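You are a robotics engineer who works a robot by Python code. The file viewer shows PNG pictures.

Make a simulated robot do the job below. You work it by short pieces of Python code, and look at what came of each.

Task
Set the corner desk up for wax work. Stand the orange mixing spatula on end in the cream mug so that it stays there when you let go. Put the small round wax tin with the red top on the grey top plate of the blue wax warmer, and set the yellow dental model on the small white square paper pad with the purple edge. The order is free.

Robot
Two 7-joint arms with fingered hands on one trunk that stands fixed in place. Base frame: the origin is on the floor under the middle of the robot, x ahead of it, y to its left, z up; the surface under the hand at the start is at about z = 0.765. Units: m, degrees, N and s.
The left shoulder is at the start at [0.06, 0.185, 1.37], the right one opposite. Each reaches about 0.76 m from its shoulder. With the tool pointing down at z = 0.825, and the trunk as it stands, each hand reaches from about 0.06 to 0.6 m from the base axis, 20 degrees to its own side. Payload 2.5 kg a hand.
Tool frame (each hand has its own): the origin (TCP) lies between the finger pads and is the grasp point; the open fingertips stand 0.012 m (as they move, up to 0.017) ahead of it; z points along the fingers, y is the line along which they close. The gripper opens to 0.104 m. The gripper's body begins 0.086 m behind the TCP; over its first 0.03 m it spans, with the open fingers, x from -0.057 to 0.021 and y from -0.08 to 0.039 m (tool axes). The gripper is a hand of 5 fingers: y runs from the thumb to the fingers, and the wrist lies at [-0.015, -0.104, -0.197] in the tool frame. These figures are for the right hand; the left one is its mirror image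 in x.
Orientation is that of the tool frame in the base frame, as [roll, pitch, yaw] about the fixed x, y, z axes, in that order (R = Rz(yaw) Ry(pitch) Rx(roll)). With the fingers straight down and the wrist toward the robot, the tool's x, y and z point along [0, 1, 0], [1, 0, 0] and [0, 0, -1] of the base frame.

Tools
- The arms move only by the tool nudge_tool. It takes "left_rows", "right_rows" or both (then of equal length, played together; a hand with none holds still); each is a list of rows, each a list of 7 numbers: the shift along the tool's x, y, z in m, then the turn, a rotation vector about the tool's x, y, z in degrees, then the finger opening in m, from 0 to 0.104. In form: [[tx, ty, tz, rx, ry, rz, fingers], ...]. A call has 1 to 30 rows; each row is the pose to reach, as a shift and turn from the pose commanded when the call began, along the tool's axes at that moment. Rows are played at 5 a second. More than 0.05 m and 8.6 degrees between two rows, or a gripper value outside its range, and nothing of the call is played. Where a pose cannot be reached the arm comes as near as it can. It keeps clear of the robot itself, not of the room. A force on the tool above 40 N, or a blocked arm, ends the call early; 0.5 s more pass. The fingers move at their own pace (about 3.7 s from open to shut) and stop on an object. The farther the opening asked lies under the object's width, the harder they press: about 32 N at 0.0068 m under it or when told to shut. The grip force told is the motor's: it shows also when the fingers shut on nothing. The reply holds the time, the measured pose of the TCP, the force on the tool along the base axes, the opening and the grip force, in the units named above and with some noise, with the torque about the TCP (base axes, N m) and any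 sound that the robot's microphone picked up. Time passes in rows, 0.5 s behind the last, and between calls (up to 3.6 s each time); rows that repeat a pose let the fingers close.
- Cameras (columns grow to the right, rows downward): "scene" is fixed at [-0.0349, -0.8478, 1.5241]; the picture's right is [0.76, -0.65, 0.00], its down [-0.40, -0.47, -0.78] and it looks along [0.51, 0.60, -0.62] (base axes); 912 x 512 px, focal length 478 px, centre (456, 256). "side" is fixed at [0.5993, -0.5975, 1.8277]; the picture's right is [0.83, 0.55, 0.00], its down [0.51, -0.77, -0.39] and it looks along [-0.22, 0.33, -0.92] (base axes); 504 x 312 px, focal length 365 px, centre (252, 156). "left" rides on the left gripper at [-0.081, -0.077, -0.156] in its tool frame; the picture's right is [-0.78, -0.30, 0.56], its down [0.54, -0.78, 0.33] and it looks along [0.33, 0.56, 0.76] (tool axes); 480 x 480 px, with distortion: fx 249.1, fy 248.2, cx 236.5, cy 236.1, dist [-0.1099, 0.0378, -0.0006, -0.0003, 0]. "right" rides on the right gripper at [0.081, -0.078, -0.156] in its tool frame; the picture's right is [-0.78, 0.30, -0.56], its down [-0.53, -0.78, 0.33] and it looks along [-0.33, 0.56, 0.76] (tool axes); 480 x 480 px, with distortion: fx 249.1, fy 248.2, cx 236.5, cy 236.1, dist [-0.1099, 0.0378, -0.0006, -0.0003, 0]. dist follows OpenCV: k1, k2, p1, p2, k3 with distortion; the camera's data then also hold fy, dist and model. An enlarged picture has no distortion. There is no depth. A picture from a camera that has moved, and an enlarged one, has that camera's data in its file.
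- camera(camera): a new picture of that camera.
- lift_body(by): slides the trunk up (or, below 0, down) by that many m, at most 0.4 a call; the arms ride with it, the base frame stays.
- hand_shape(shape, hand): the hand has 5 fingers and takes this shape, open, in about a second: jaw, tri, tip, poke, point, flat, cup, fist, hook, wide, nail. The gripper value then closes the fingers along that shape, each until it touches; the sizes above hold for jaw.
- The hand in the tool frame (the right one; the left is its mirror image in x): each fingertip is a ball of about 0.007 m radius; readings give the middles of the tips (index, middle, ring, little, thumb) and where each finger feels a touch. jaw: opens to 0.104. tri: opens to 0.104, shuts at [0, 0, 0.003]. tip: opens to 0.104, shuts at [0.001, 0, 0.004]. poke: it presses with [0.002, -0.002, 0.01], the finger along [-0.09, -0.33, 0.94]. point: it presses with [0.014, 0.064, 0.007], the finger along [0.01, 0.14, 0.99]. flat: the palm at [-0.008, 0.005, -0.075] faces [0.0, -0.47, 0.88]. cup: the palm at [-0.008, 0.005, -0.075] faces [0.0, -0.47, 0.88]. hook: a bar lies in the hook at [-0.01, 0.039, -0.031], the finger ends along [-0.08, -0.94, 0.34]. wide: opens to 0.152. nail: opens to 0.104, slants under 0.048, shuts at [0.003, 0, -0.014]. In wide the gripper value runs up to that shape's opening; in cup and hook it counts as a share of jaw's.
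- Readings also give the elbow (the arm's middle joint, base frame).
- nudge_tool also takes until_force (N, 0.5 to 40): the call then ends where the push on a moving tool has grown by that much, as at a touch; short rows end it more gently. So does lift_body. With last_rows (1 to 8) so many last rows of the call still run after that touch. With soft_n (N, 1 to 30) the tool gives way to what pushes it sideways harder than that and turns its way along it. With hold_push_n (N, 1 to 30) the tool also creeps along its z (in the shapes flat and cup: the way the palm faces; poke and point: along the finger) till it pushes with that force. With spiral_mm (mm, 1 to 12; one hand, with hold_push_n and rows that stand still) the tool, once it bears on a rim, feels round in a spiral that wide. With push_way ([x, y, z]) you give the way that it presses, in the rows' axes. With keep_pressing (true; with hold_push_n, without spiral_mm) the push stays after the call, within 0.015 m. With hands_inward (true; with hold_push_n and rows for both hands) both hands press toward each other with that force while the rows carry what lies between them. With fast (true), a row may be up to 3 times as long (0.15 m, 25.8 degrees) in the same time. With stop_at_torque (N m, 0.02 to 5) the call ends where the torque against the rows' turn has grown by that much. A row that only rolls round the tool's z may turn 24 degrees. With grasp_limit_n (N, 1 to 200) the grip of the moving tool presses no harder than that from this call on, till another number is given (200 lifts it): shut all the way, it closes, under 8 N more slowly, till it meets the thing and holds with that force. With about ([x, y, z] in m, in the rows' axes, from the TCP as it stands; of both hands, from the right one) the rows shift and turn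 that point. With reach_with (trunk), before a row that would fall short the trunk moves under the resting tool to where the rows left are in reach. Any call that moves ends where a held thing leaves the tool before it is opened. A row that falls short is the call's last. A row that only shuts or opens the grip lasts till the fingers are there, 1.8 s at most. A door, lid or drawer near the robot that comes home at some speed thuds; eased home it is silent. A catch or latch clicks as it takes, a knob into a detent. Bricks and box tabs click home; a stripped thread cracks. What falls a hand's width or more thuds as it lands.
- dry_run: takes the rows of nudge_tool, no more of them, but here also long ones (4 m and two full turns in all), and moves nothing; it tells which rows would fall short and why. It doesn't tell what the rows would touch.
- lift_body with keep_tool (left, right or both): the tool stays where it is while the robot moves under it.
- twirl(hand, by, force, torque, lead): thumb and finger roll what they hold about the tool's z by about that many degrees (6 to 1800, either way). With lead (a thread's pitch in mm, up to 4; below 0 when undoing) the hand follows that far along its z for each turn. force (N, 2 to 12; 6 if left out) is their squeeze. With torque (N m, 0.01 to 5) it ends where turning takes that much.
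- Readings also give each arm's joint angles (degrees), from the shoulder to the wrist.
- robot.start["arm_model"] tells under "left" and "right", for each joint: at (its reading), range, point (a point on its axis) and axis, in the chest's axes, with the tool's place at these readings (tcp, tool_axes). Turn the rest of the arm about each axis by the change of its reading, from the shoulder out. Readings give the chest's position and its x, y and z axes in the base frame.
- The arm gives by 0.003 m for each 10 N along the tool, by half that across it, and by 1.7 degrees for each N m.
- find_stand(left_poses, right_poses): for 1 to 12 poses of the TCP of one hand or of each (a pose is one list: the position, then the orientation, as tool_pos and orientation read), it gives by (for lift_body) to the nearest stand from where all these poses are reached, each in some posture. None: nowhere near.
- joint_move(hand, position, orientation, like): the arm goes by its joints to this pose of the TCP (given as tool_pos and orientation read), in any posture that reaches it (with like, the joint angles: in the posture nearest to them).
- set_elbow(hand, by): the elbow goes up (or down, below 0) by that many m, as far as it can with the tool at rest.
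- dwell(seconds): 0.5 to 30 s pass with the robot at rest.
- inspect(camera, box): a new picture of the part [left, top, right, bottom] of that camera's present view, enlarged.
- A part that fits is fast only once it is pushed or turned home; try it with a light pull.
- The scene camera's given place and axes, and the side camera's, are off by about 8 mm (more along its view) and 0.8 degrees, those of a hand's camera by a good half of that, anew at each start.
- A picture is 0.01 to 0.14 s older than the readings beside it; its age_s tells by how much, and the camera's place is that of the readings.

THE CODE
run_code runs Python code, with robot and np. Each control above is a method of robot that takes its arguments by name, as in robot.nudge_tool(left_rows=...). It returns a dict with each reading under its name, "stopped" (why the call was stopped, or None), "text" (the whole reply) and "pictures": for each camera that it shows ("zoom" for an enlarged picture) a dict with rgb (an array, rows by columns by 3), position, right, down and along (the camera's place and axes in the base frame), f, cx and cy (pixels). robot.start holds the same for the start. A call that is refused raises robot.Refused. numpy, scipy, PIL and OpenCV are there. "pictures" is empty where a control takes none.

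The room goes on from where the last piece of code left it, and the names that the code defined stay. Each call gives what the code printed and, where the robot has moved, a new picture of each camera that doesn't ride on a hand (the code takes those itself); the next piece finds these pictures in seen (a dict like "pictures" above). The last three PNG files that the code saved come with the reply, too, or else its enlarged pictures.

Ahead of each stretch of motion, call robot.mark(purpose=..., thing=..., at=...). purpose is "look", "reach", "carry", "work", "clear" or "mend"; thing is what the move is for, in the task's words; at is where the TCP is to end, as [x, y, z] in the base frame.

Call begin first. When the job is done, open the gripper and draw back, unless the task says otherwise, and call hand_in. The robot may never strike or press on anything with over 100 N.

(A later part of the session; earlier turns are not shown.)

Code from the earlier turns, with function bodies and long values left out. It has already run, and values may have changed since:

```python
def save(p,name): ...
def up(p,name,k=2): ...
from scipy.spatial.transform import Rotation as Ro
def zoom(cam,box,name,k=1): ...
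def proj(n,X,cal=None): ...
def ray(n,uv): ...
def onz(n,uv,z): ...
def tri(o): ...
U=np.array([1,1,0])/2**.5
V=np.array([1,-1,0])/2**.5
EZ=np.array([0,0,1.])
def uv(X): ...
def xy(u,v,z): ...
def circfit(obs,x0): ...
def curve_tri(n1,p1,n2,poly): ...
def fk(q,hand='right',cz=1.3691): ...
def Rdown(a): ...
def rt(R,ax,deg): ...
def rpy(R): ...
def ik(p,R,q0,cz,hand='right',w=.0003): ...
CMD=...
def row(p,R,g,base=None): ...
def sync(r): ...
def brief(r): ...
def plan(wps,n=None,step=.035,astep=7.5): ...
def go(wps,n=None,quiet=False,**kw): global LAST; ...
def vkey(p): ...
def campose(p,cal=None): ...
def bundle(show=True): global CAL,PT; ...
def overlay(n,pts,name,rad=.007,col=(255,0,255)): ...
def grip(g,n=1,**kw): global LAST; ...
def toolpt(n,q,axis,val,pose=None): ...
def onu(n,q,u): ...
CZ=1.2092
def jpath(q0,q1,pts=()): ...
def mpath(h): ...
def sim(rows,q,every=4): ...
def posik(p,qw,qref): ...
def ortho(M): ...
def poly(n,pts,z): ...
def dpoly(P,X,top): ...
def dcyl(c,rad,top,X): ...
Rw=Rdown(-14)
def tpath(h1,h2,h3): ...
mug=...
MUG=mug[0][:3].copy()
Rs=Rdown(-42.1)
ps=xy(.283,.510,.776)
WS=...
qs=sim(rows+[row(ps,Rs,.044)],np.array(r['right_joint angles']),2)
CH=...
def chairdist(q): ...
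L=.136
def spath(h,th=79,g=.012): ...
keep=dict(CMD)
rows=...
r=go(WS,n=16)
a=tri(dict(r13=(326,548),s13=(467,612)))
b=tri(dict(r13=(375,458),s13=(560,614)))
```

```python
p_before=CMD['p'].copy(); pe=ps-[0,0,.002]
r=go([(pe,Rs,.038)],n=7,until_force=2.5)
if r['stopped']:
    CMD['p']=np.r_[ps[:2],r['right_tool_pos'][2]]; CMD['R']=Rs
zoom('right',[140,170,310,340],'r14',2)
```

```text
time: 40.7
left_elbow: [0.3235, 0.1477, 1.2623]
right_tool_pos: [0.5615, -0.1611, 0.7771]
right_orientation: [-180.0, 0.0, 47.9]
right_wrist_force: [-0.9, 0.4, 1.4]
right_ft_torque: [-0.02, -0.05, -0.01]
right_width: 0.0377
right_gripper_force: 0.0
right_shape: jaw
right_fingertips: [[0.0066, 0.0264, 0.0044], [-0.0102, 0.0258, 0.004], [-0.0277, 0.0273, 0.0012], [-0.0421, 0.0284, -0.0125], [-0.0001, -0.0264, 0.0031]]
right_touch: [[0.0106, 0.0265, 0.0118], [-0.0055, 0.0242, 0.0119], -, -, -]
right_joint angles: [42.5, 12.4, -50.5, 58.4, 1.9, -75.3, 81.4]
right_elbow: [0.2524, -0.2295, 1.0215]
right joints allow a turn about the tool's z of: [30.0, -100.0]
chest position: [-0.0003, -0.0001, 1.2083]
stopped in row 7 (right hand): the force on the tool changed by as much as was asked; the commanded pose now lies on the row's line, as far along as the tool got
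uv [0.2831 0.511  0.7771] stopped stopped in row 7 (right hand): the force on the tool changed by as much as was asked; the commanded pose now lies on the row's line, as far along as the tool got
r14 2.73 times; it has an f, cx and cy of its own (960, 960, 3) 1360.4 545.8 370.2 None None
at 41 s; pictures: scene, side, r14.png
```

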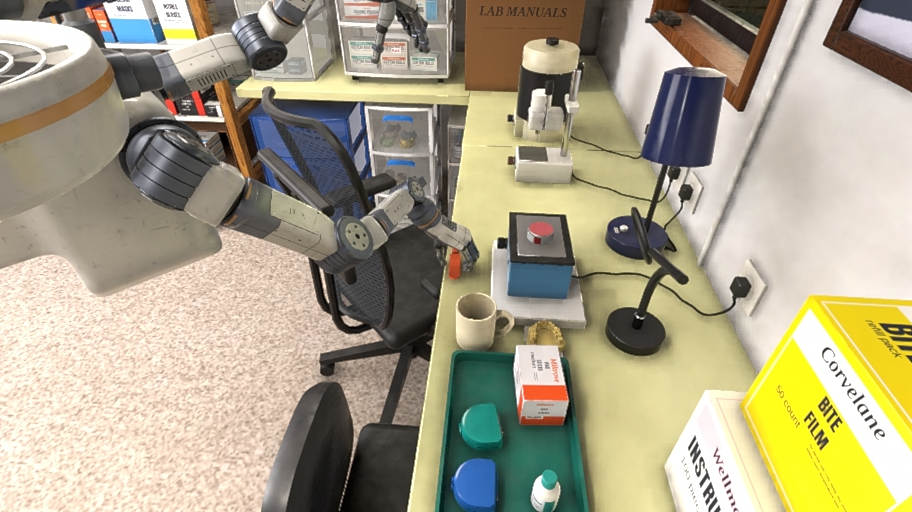

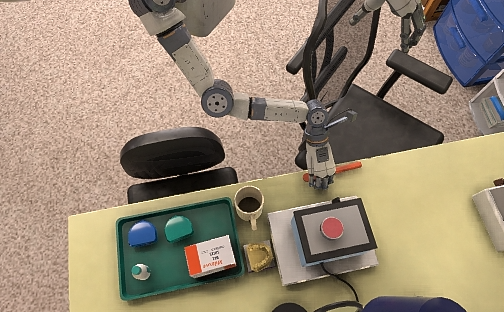

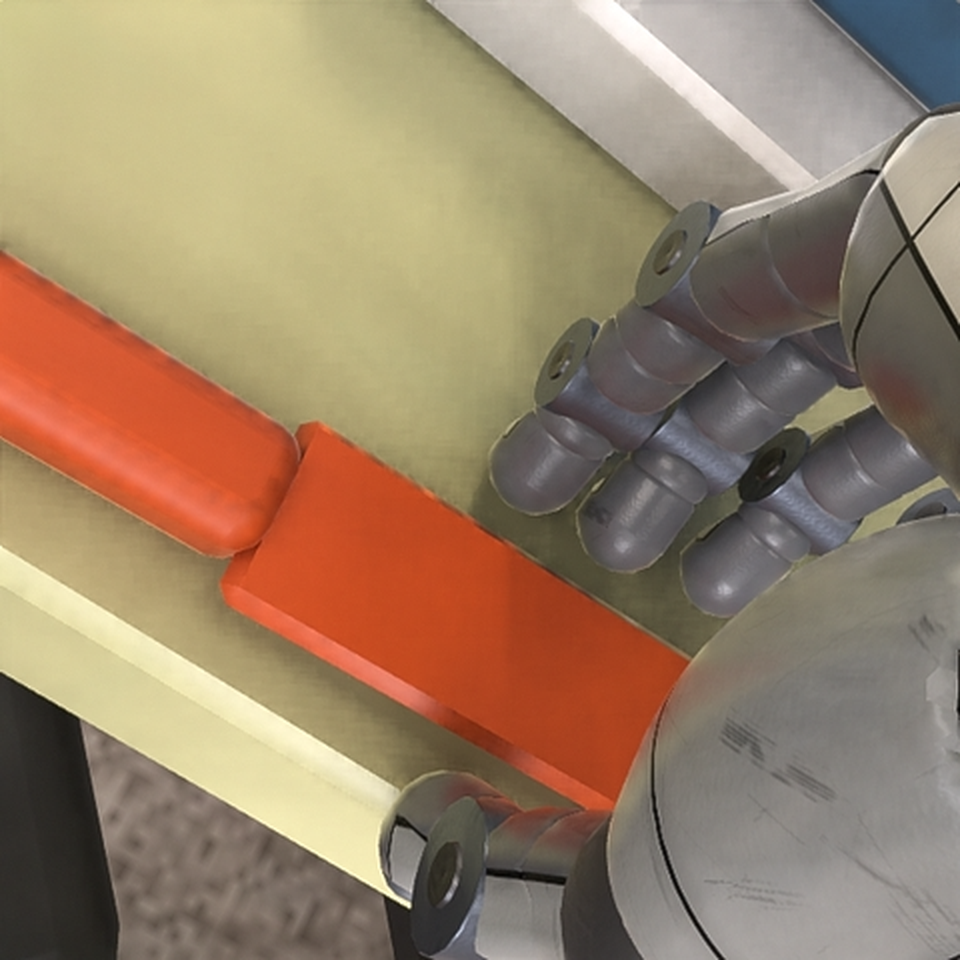

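```python
Rs2=rt(Rs,'x',-1.7); p2=CMD['p']-[0,0,.0005]
g=.012
rows=[row(p2,Rs2,g)]*4
r=robot.nudge_tool(right_rows=rows,grasp_limit_n=10); CMD.update(p=p2,R=Rs2,g=g); brief(r)
zoom('right',[140,170,310,340],'r15',2);zoom('scene',[420,220,490,290],'s15',1)
```

```text
time: 41.7
left_elbow: [0.3235, 0.1477, 1.2623]
right_tool_pos: [0.5582, -0.1584, 0.7759]
right_orientation: [178.7, 0.1, 48.0]
right_wrist_force: [-3.5, 2.9, 0.3]
right_mean force: [-2.7, 2.13, 1.15]
right_ft_torque: [0.01, -0.03, -0.07]
right_width: 0.0267
right_gripper_force: 10.2
right_shape: jaw
right_fingertips: [[0.0059, 0.0184, 0.0028], [-0.0116, 0.0193, 0.003], [-0.0278, 0.0168, -0.0004], [-0.0427, 0.019, -0.0115], [-0.0001, -0.0213, 0.0033]]
right_touch: [[0.0077, 0.0154, 0.0071], -, [-0.0278, 0.0131, 0.0029], -, [-0.0043, -0.0218, 0.0085]]
right_joint angles: [41.9, 12.3, -51.2, 59.2, 0.4, -75.6, 82.7]
right_elbow: [0.248, -0.2269, 1.0174]
right joints allow a turn about the tool's z of: [30.0, -110.0]
chest position: [-0.0005, 0.0001, 1.2083]
uv [0.2827 0.5067 0.7759] stopped None
r15 2.73 times; it has an f, cx and cy of its own (960, 960, 3) 1360.4 545.8 370.2 None None
s15 7.31 times; it has an f, cx and cy of its own (512, 912, 3) 3493.1 463.3 263.3 None None
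at 42 s; pictures: scene, side, r15.png, s15.png
```

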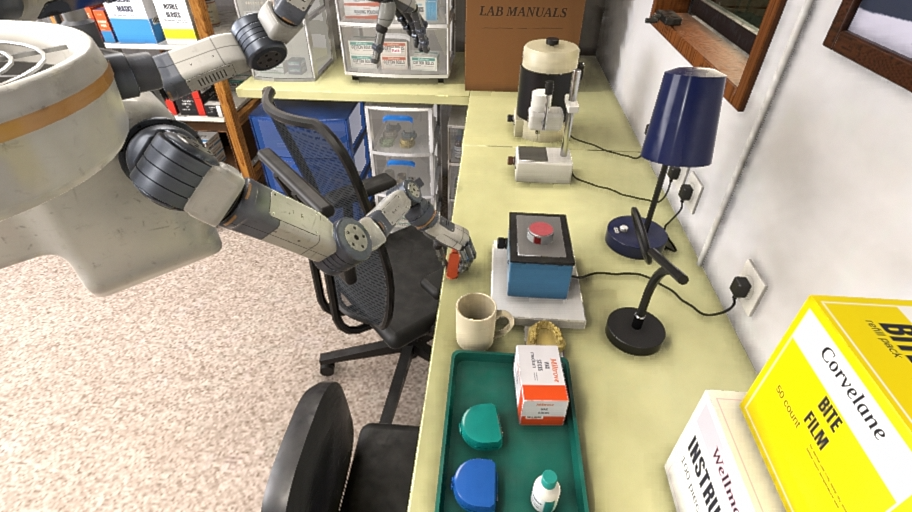

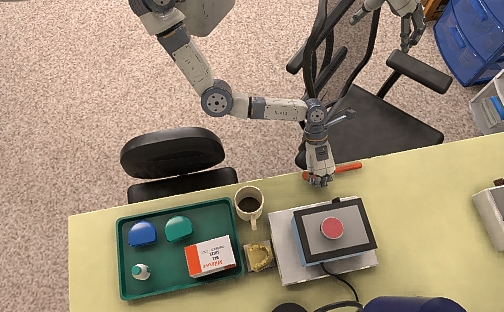

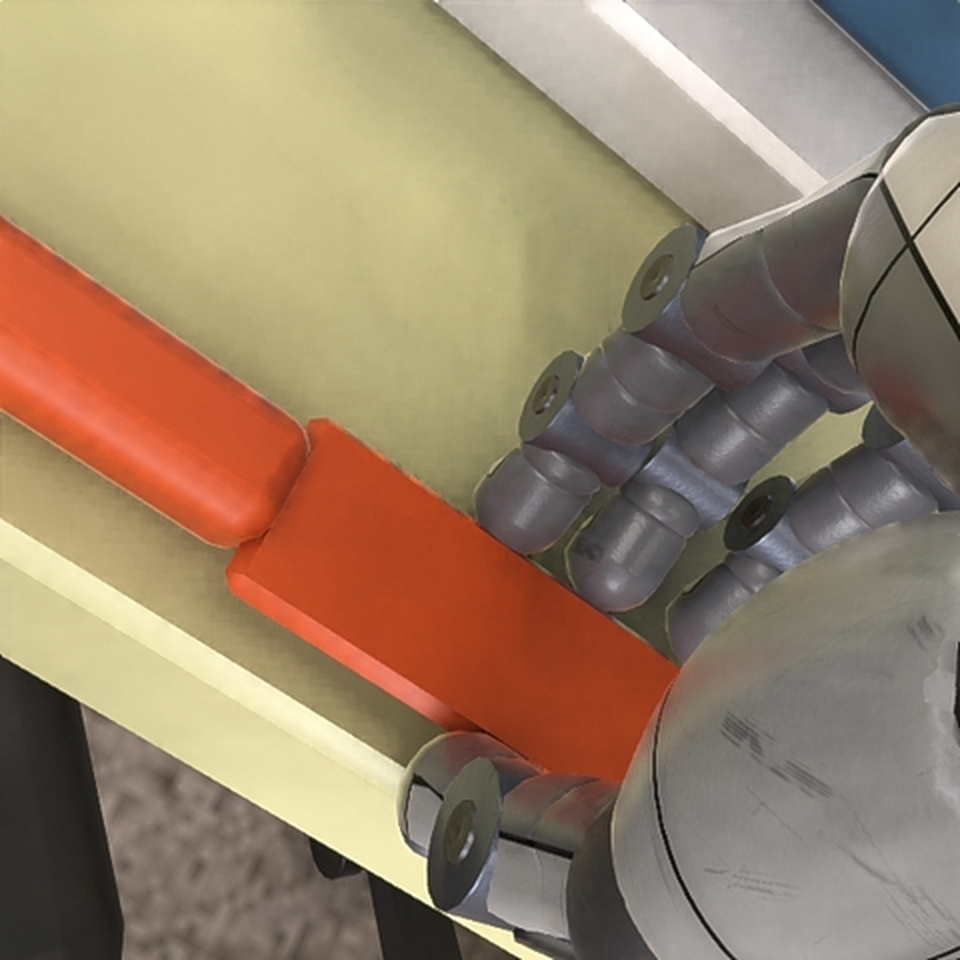

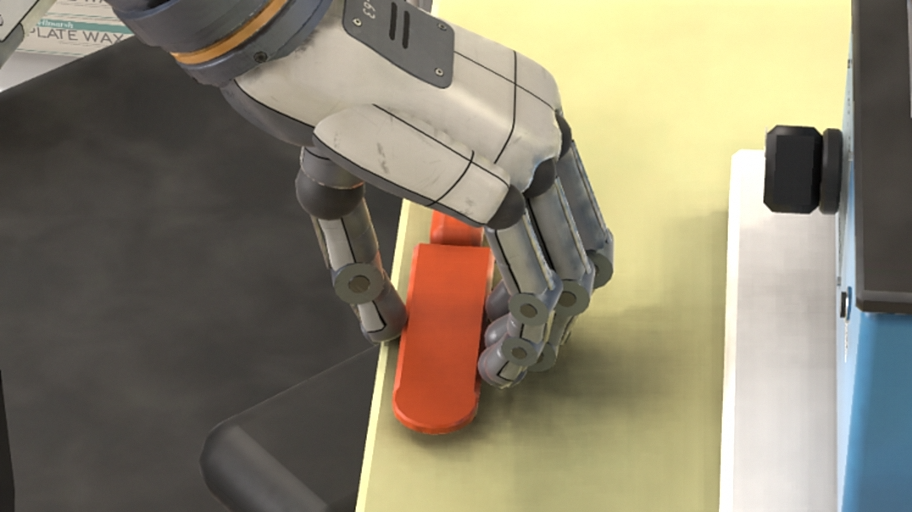

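```python
p3=CMD['p']+[0,0,.001]
r=robot.nudge_tool(right_rows=[row(p3,Rs2,g)]*2); CMD['p']=p3; brief(r)
zoom('right',[140,170,310,340],'r16',2);zoom('scene',[420,220,490,290],'s16',1)
```

```text
time: 42.1
left_elbow: [0.3235, 0.1477, 1.2623]
right_tool_pos: [0.5582, -0.1584, 0.7759]
right_orientation: [178.6, 0.0, 47.9]
right_wrist_force: [-4.7, 3.3, -0.2]
right_ft_torque: [0.01, -0.04, -0.05]
right_width: 0.0262
right_gripper_force: 10.0
right_shape: jaw
right_fingertips: [[0.0059, 0.0184, 0.0028], [-0.0116, 0.0193, 0.003], [-0.0278, 0.0168, -0.0004], [-0.0427, 0.019, -0.0115], [-0.0001, -0.0213, 0.0033]]
right_touch: [[0.0088, 0.0164, 0.0067], -, [-0.028, 0.0123, 0.0024], -, [-0.0034, -0.0207, 0.0084]]
right_joint angles: [41.8, 12.3, -51.3, 59.2, 0.3, -75.6, 82.8]
right_elbow: [0.248, -0.2269, 1.0174]
right joints allow a turn about the tool's z of: [30.0, -110.0]
chest position: [-0.0006, 0.0001, 1.2083]
uv [0.2827 0.5067 0.7759] stopped None
r16 2.73 times; it has an f, cx and cy of its own (960, 960, 3) 1360.4 545.8 370.2 None None
s16 7.31 times; it has an f, cx and cy of its own (512, 912, 3) 3493.1 463.3 263.3 None None
at 42 s; pictures: scene, side, r16.png, s16.png
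```

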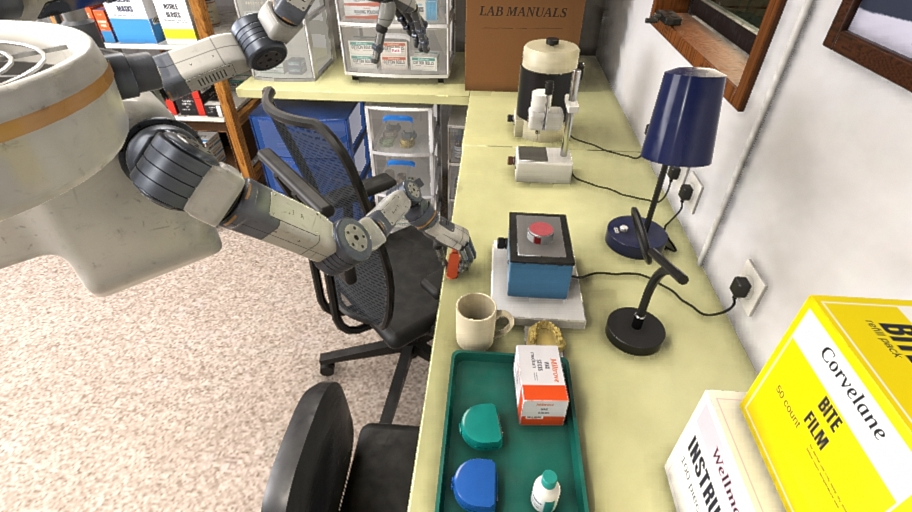

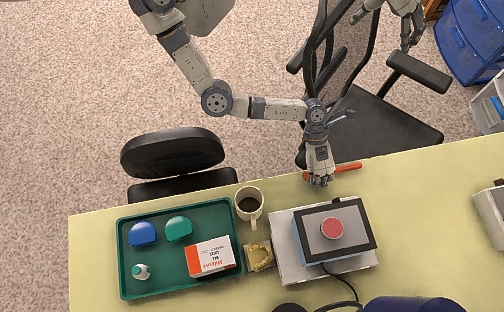

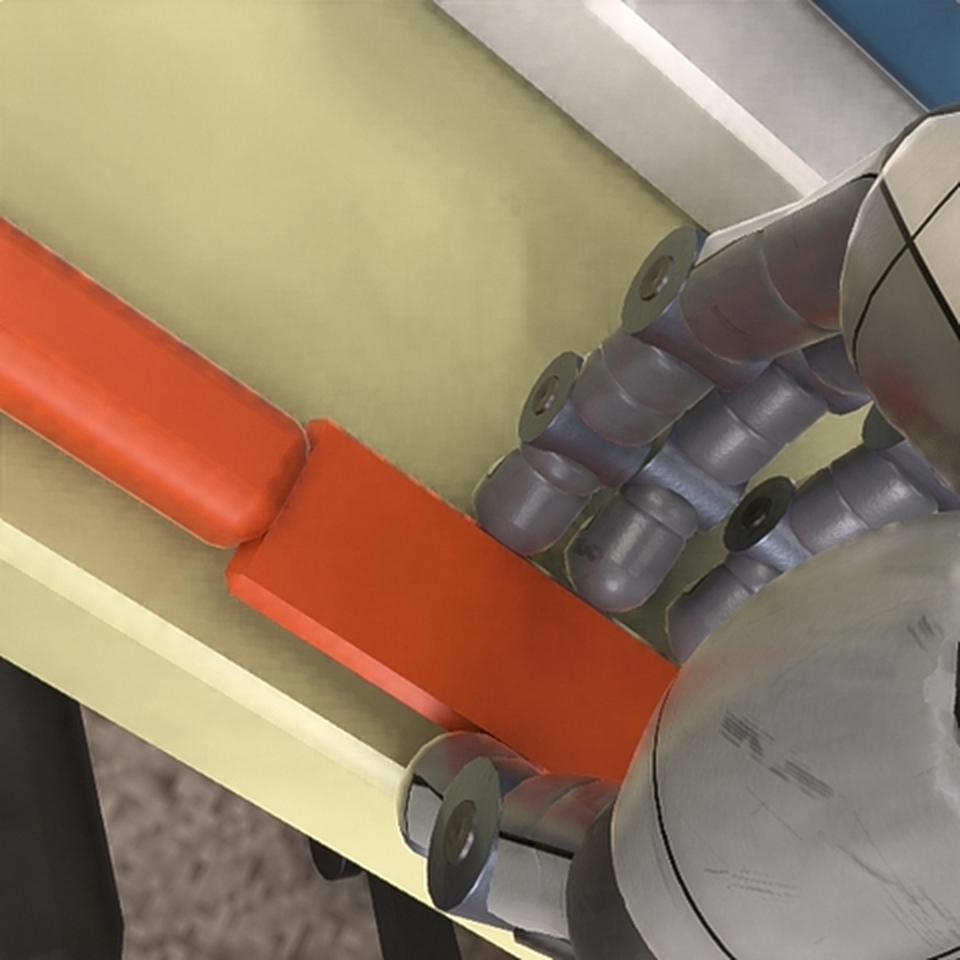

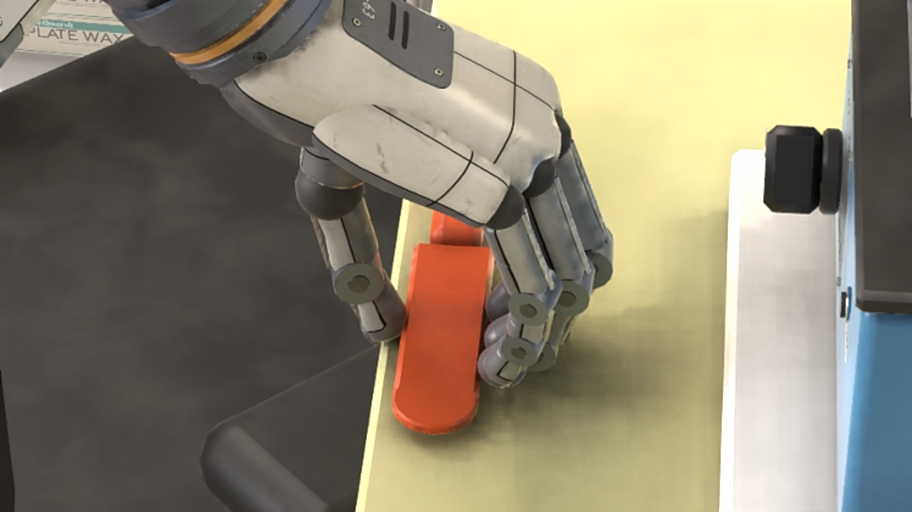

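```python
robot.mark(purpose='carry',thing='orange mixing spatula',at=[float(MUG[0]+.015),float(MUG[1]-.027),.905])
p3=CMD['p'].copy()
rows=[row(p3+EZ*dz+V*dv,Rs2,g) for dz,dv in [(.0004,0),(.0008,0),(.0013,0),(.002,0),(.0035,.0005),(.006,.001),(.010,.002),(.014,.003)]]
r=robot.nudge_tool(right_rows=rows); CMD['p']=p3+EZ*.014+V*.003; brief(r)
zoom('right',[140,170,310,340],'r17',2);zoom('scene',[420,215,490,290],'s17',1);zoom('right',[0,100,300,400],'r17b',2)
```

```text
time: 44.2
left_elbow: [0.3235, 0.1477, 1.2623]
right_tool_pos: [0.5634, -0.1616, 0.7912]
right_orientation: [178.4, 0.0, 47.8]
right_wrist_force: [0.2, -0.1, 0.2]
right_ft_torque: [0.02, 0.01, 0.0]
right_width: 0.0244
right_gripper_force: 10.1
right_shape: jaw
right_fingertips: [[0.0057, 0.0207, 0.0037], [-0.0105, 0.0192, 0.0035], [-0.0262, 0.0162, -0.0004], [-0.0428, 0.018, -0.0128], [0.0006, -0.019, 0.0027]]
right_touch: [[0.0059, 0.0152, 0.0036], [-0.0103, 0.0144, 0.0026], [-0.0276, 0.012, 0.0032], -, [0.0, -0.0139, 0.0029]]
right_joint angles: [42.4, 13.5, -50.4, 62.0, 1.0, -77.8, 81.4]
right_elbow: [0.247, -0.2306, 1.0219]
right joints allow a turn about the tool's z of: [30.0, -110.0]
chest position: [-0.0002, -0.0001, 1.2083]
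uv [0.2841 0.5127 0.7912] stopped None
r17 2.73 times; it has an f, cx and cy of its own (960, 960, 3) 1360.4 545.8 370.2 None None
s17 6.83 times; it has an f, cx and cy of its own (512, 912, 3) 3260.2 462.8 279.9 None None
r17b 1.47 times; it has an f, cx and cy of its own (960, 960, 3) 731.6 758.6 434.4 None None
at 44 s; pictures: scene, side, r17.png, s17.png, r17b.png
```

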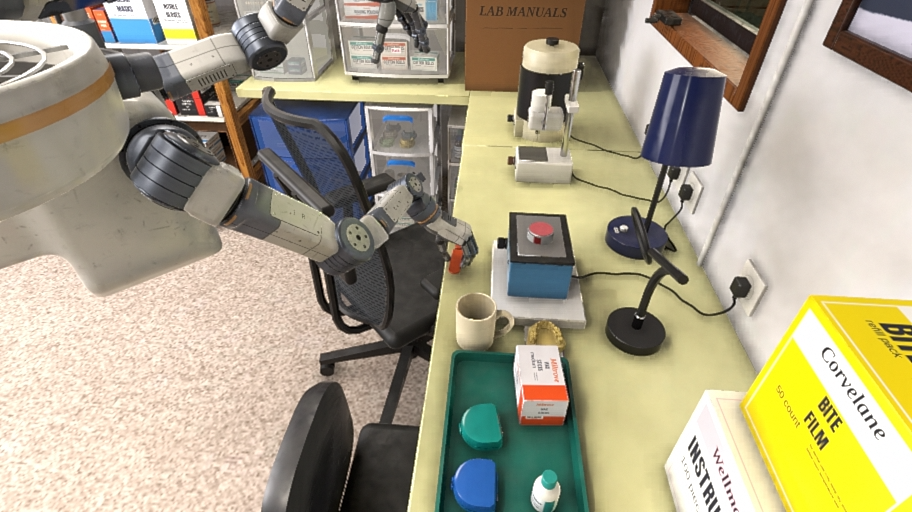

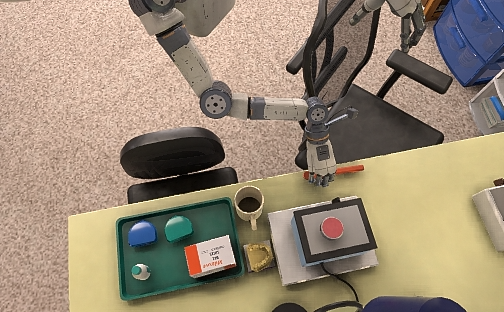

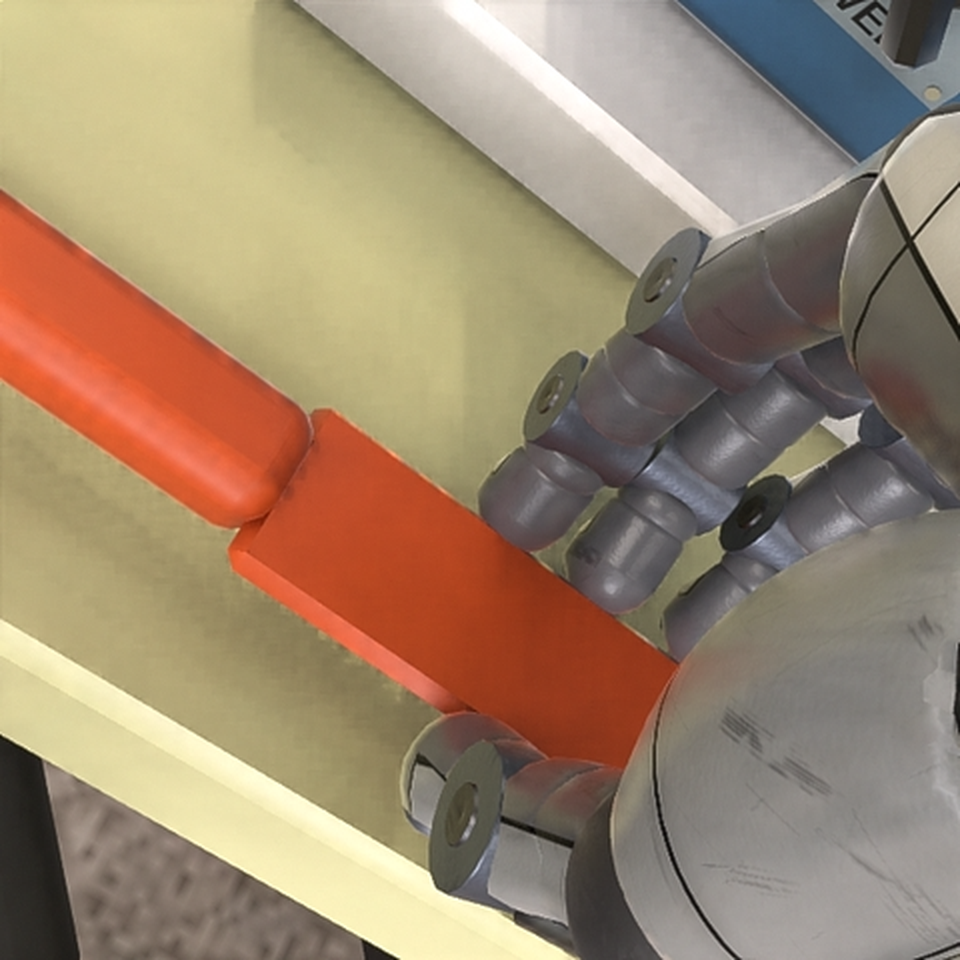

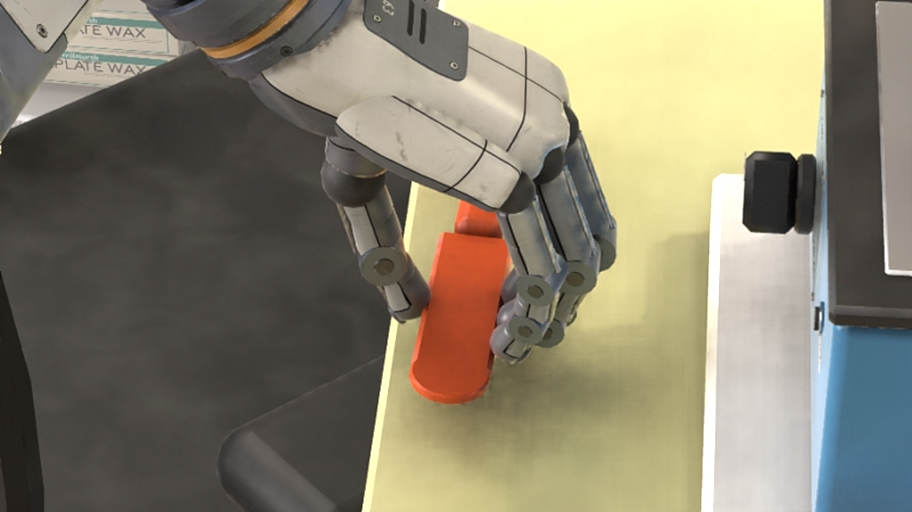

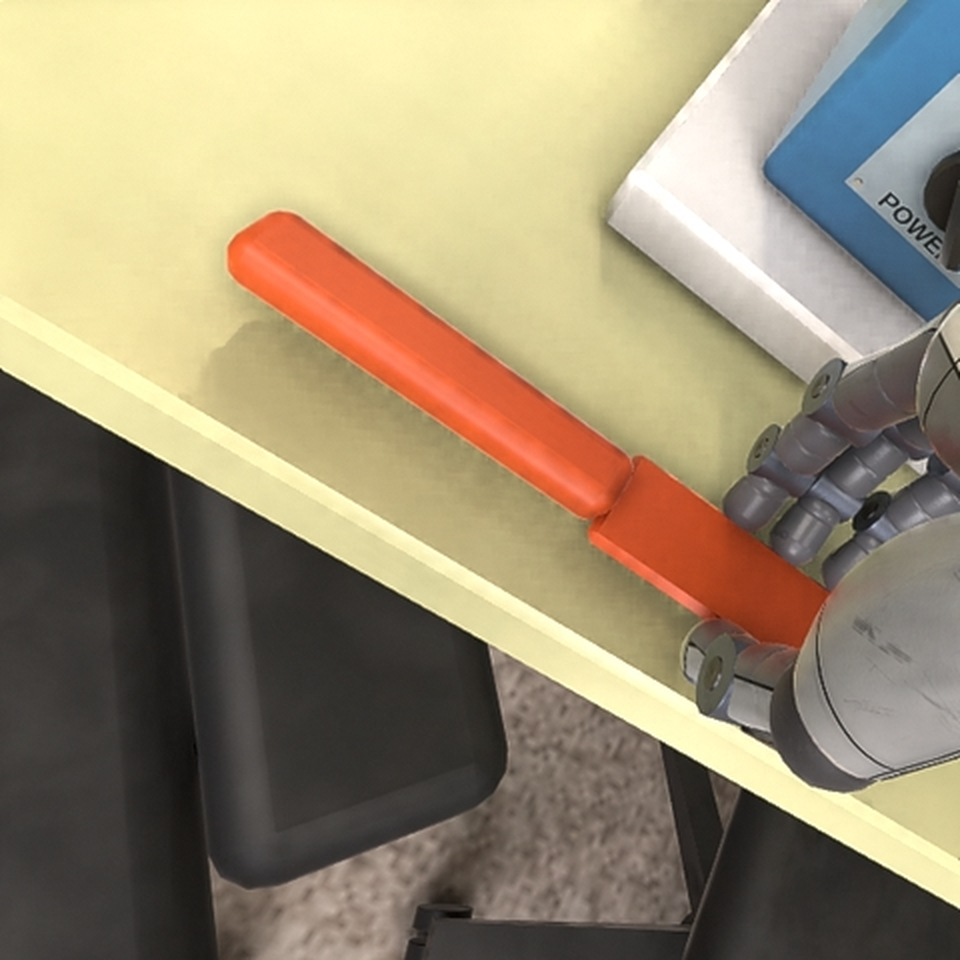

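```python
zoom('side',[290,150,380,200],'d18',2);zoom('left',[320,235,440,315],'l18',2)
```

```text
d18 5.60 times; it has an f, cx and cy of its own (624, 1008, 3) 4092.0 -425.6 99.2 None None
l18 3.58 times; it has an f, cx and cy of its own (960, 960, 3) 1785.2 -606.2 178.6 None None
at 44 s; pictures: d18.png, l18.png
```

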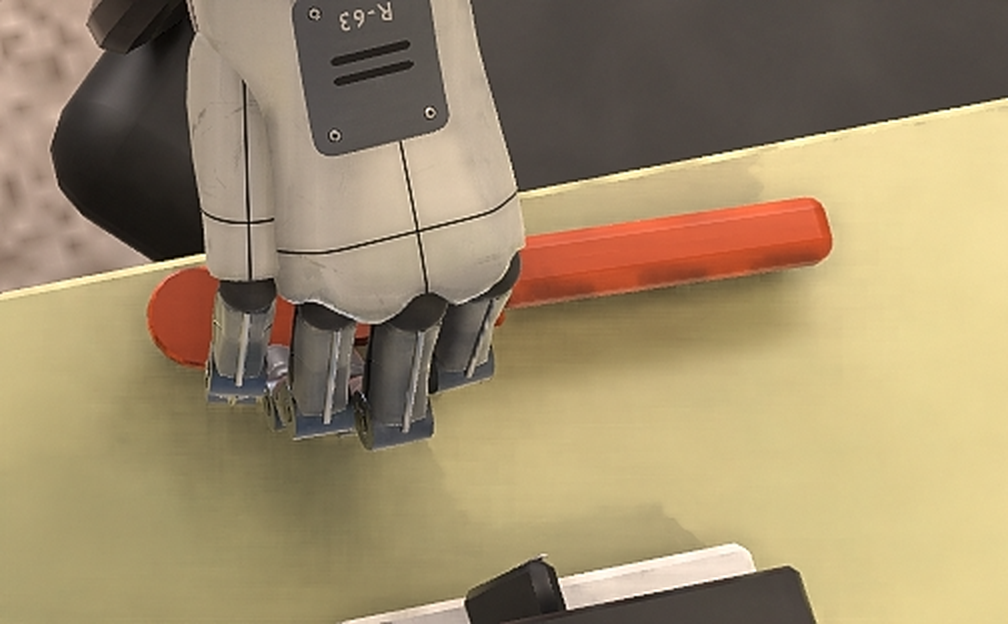

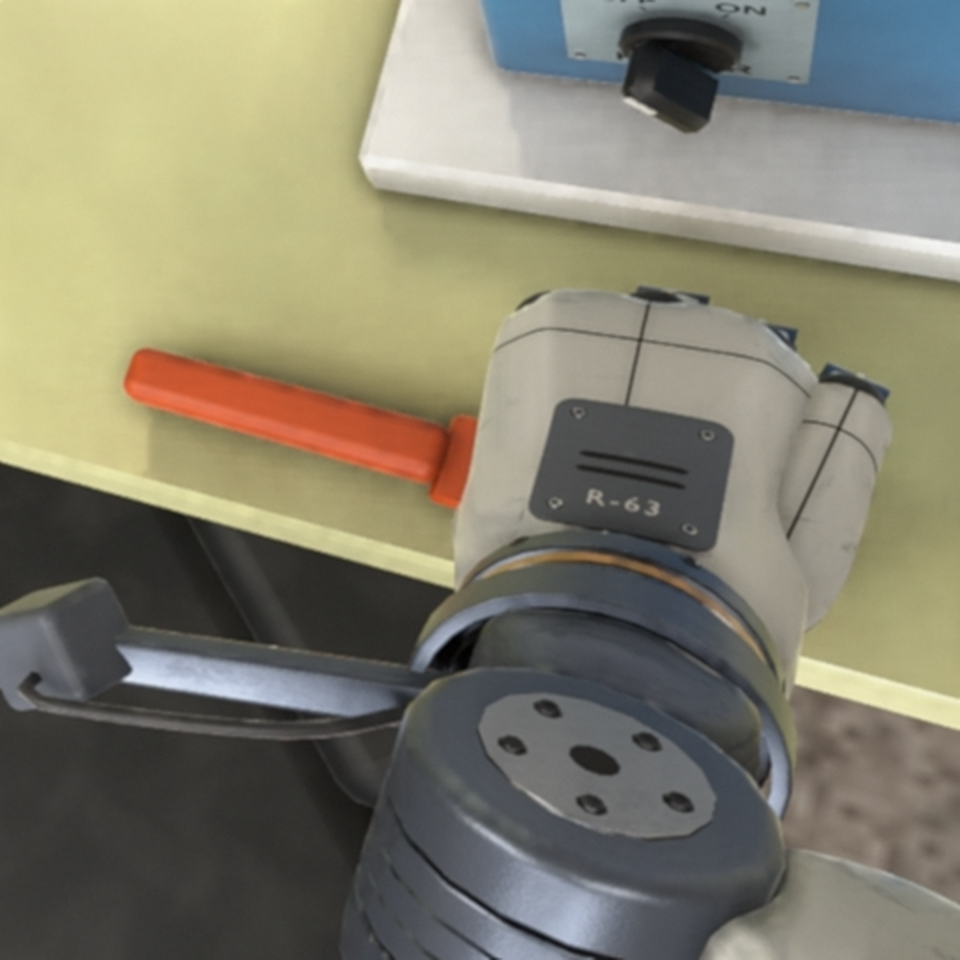

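```python
def totool(X): return CMD['R'].T@(X-CMD['p'])
e_top=totool(tri(dict(r17b=(265,228),d18=(823,228),l18=(132,374)))); tp_=totool(tri(dict(s17=(449,400),d18=(147,317))))
print(e_top,tp_)
END=np.array([e_top[0]+.001,e_top[1],e_top[2]+.004]); TIP=tp_+[0,0,.001]
AX=(END-TIP)/np.linalg.norm(END-TIP); print(END,AX,np.linalg.norm(END-TIP))
ay=np.cross([0,0,1],AX);ay/=np.linalg.norm(ay); RO=np.array([AX,ay,np.cross(AX,ay)]).T   # spatula frame in the tool
def spath(h,th=79):
    Rm=rt(Rdown(h),'y',-th)@RO.T; far=-Rdown(h)[:,0]
    def at(tipr,z,R): return np.r_[MUG[:2],z]+far*tipr-R@END
    def Rk(a,b): return rt(Rdown(-47+(h+47)*a),'y',-th*b)@RO.T
    return [(xy(.278,.511,.835),Rk(.03,.02),g),(xy(.24,.512,.905),Rk(.28,.2),g),(xy(.16,.535,.975),Rk(.65,.58),g),(at(-.02,.888,Rk(.96,.96))+U*.012,Rk(.96,.96),g),(at(.001,.872,Rm),Rm,g)],at(.006,.771,Rm),Rm
q=np.array(r['right_joint angles'])
for h in (15,30):
    Wm,pm,Rm=spath(h); rows=plan(Wm,22)
    print(h,len(rows),robot.dry_run(right_rows=rows+[row(pm,Rm,g),row(pm-Rm[:,2]*.07+EZ*.06,Rm,g)])['text'].split('\n')[0]); qq=q
    for i,rw_ in enumerate(rows+[row(pm,Rm,g)]):
        p=CMD['p']+CMD['R']@rw_[:3];RR=CMD['R']@Ro.from_rotvec(np.radians(rw_[3:6])).as_matrix()
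        qq,e,a=ik(p,RR,qq,CZ)
        if i%2==0: print('  ',qq.round(0),'end',uv(p+RR@END).round(3),'cam',(p+RR@[.081,-.078,-.156]).round(3),'wr',(p+RR@[-.015,-.104,-.197]).round(3),round(chairdist(qq),3),np.linalg.norm(CH-(p+RR@[.081,-.078,-.156]),axis=1).min().round(3))
```

```text
[0.1312 0.0124 0.0046] [-0.0556 -0.0054 -0.0008]
[0.1322 0.0124 0.0086] [0.9945 0.0944 0.0448] 0.18876133662526812
15 22 every row is in reach
   [ 42.  15. -50.  65.   2. -80.  80.] end [0.415 0.517 0.797] cam [ 0.554 -0.05   0.96 ] wr [ 0.47  -0.104  0.999] 0.11 0.155
   [ 43.  18. -48.  74.   6. -84.  77.] end [0.411 0.511 0.829] cam [ 0.548 -0.055  0.992] wr [ 0.466 -0.112  1.032] 0.125 0.149
   [ 45.  22. -48.  81.   9. -90.  69.] end [0.396 0.498 0.853] cam [ 0.534 -0.056  1.021] wr [ 0.46  -0.119  1.067] 0.132 0.141
   [ 49.  26. -50.  87.  13. -97.  57.] end [0.365 0.479 0.865] cam [ 0.512 -0.057  1.039] wr [ 0.454 -0.123  1.1  ] 0.141 0.13
   [  52.   29.  -53.   92.   16. -102.   47.] end [0.329 0.469 0.873] cam [ 0.488 -0.062  1.048] wr [ 0.444 -0.126  1.123] 0.148 0.115
   [  55.   33.  -57.   98.   15. -106.   38.] end [0.284 0.469 0.876] cam [ 0.459 -0.074  1.047] wr [ 0.427 -0.129  1.134] 0.15 0.097
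   [  56.   39.  -62.  105.   13. -108.   30.] end [0.233 0.478 0.878] cam [ 0.427 -0.095  1.039] wr [ 0.405 -0.137  1.136] 0.153 0.094
   [  57.   46.  -66.  113.    9. -108.   23.] end [0.18  0.495 0.882] cam [ 0.393 -0.126  1.027] wr [ 0.376 -0.151  1.13 ] 0.162 0.117
   [  56.   55.  -71.  120.    3. -105.   18.] end [0.129 0.519 0.886] cam [ 0.361 -0.164  1.013] wr [ 0.344 -0.173  1.119] 0.181 0.157
   [ 54.  63. -74. 125.  -3. -99.  16.] end [0.089 0.542 0.889] cam [ 0.337 -0.203  0.999] wr [ 0.319 -0.2    1.105] 0.208 0.199
   [ 52.  69. -77. 126.  -9. -92.  17.] end [0.06  0.562 0.881] cam [ 0.323 -0.236  0.981] wr [ 0.303 -0.226  1.086] 0.233 0.233
   [ 41.  63. -85. 109. -23. -85.  31.] end [0.048 0.575 0.771] cam [ 0.32  -0.254  0.867] wr [ 0.3   -0.242  0.972] 0.248 0.268
30 22 every row is in reach
   [ 42.  15. -50.  66.   2. -80.  80.] end [0.415 0.517 0.798] cam [ 0.554 -0.05   0.961] wr [ 0.47  -0.104  1.   ] 0.111 0.154
   [ 43.  19. -48.  74.   6. -84.  76.] end [0.41  0.509 0.831] cam [ 0.546 -0.055  0.995] wr [ 0.465 -0.114  1.034] 0.126 0.148
   [ 45.  23. -48.  82.  10. -89.  67.] end [0.395 0.493 0.854] cam [ 0.529 -0.057  1.022] wr [ 0.458 -0.122  1.068] 0.134 0.138
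   [ 48.  27. -51.  88.  15. -95.  55.] end [0.364 0.471 0.865] cam [ 0.504 -0.058  1.038] wr [ 0.45  -0.129  1.099] 0.143 0.123
   [ 51.  31. -53.  94.  17. -99.  44.] end [0.326 0.458 0.873] cam [ 0.475 -0.065  1.048] wr [ 0.436 -0.134  1.122] 0.151 0.105
   [  53.   37.  -57.  102.   17. -101.   34.] end [0.278 0.457 0.876] cam [ 0.439 -0.08   1.047] wr [ 0.415 -0.14   1.133] 0.156 0.088
   [  54.   44.  -61.  110.   15. -101.   26.] end [0.226 0.466 0.877] cam [ 0.402 -0.106  1.039] wr [ 0.387 -0.152  1.136] 0.165 0.097
   [ 54.  53. -64. 119.  11. -98.  19.] end [0.174 0.484 0.881] cam [ 0.364 -0.142  1.029] wr [ 0.353 -0.172  1.132] 0.183 0.134
   [ 52.  63. -68. 127.   4. -91.  15.] end [0.125 0.509 0.886] cam [ 0.331 -0.186  1.015] wr [ 0.317 -0.2    1.121] 0.213 0.186
   [ 48.  74. -71. 131.  -4. -82.  14.] end [0.086 0.536 0.889] cam [ 0.307 -0.23   1.001] wr [ 0.289 -0.233  1.107] 0.249 0.235
   [ 45.  81. -73. 131. -13. -72.  18.] end [0.059 0.56  0.883] cam [ 0.295 -0.268  0.983] wr [ 0.273 -0.264  1.088] 0.279 0.274
   [ 34.  71. -81. 111. -34. -67.  34.] end [0.049 0.576 0.771] cam [ 0.295 -0.288  0.867] wr [ 0.272 -0.282  0.972] 0.296 0.304
at 44 s; pictures: scene, side
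```

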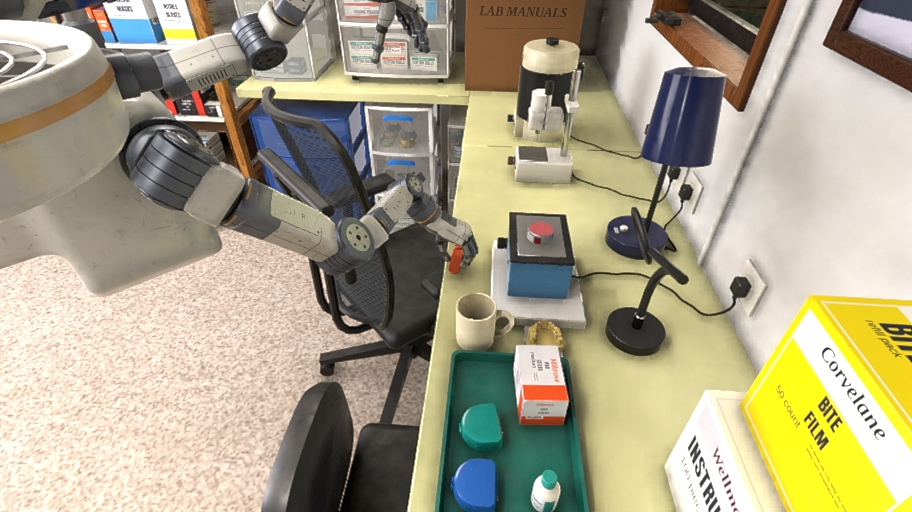

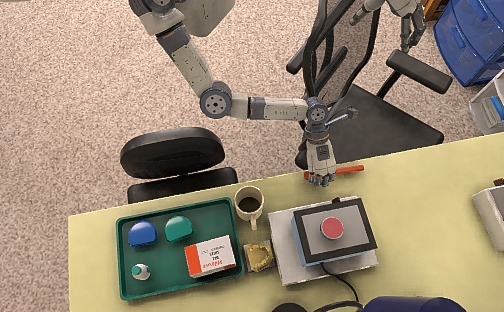

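```python
HH=18
Wm,pm,Rm=spath(HH)
Wm[0]=(xy(.278,.515,.835),Wm[0][1],g);Wm[1]=(xy(.238,.527,.907),Wm[1][1],g);Wm[2]=(xy(.158,.557,.978),Wm[2][1],g)
robot.mark(purpose='carry',thing='orange mixing spatula',at=[float(a) for a in pm])
r=go(Wm,n=24)
zoom('right',[0,70,300,370],'r19',2);zoom('scene',[410,180,560,360],'s19',2);zoom('side',[205,160,305,250],'d19',2)
```

```text
time: 49.4
left_elbow: [0.3235, 0.1477, 1.2623]
right_tool_pos: [0.4459, -0.39, 1.0019]
right_orientation: [-158.0, 75.5, 130.6]
right_wrist_force: [-0.2, 0.5, -0.3]
right_ft_torque: [0.0, -0.02, 0.02]
right_width: 0.0248
right_gripper_force: 9.9
right_shape: jaw
right_fingertips: [[0.0065, 0.0186, 0.004], [-0.0115, 0.0187, 0.0034], [-0.0274, 0.0168, -0.0004], [-0.0428, 0.018, -0.0128], [0.0004, -0.02, 0.0032]]
right_touch: [[0.0065, 0.0132, 0.003], [-0.0111, 0.0133, 0.0042], [-0.0279, 0.0125, 0.0039], -, [-0.0014, -0.0133, 0.0037]]
right_joint angles: [45.6, 73.3, -74.3, 126.4, -13.1, -85.3, 17.2]
right_elbow: [0.1333, -0.4374, 1.1446]
right joints allow a turn about the tool's z of: [200.0, -170.0]
chest position: [-0.0001, -0.0001, 1.2086]
uv [0.0395 0.5911 1.0019] stopped None
r19 1.47 times; it has an f, cx and cy of its own (960, 960, 3) 731.8 759.0 529.8 None None
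s19 2.84 times; it has an f, cx and cy of its own (1024, 1824, 3) 2716.8 747.0 432.4 None None
d19 3.47 times; it has an f, cx and cy of its own (624, 1008, 3) 2533.2 483.2 -27.8 None None
at 49 s; pictures: scene, side, r19.png, s19.png, d19.png
```

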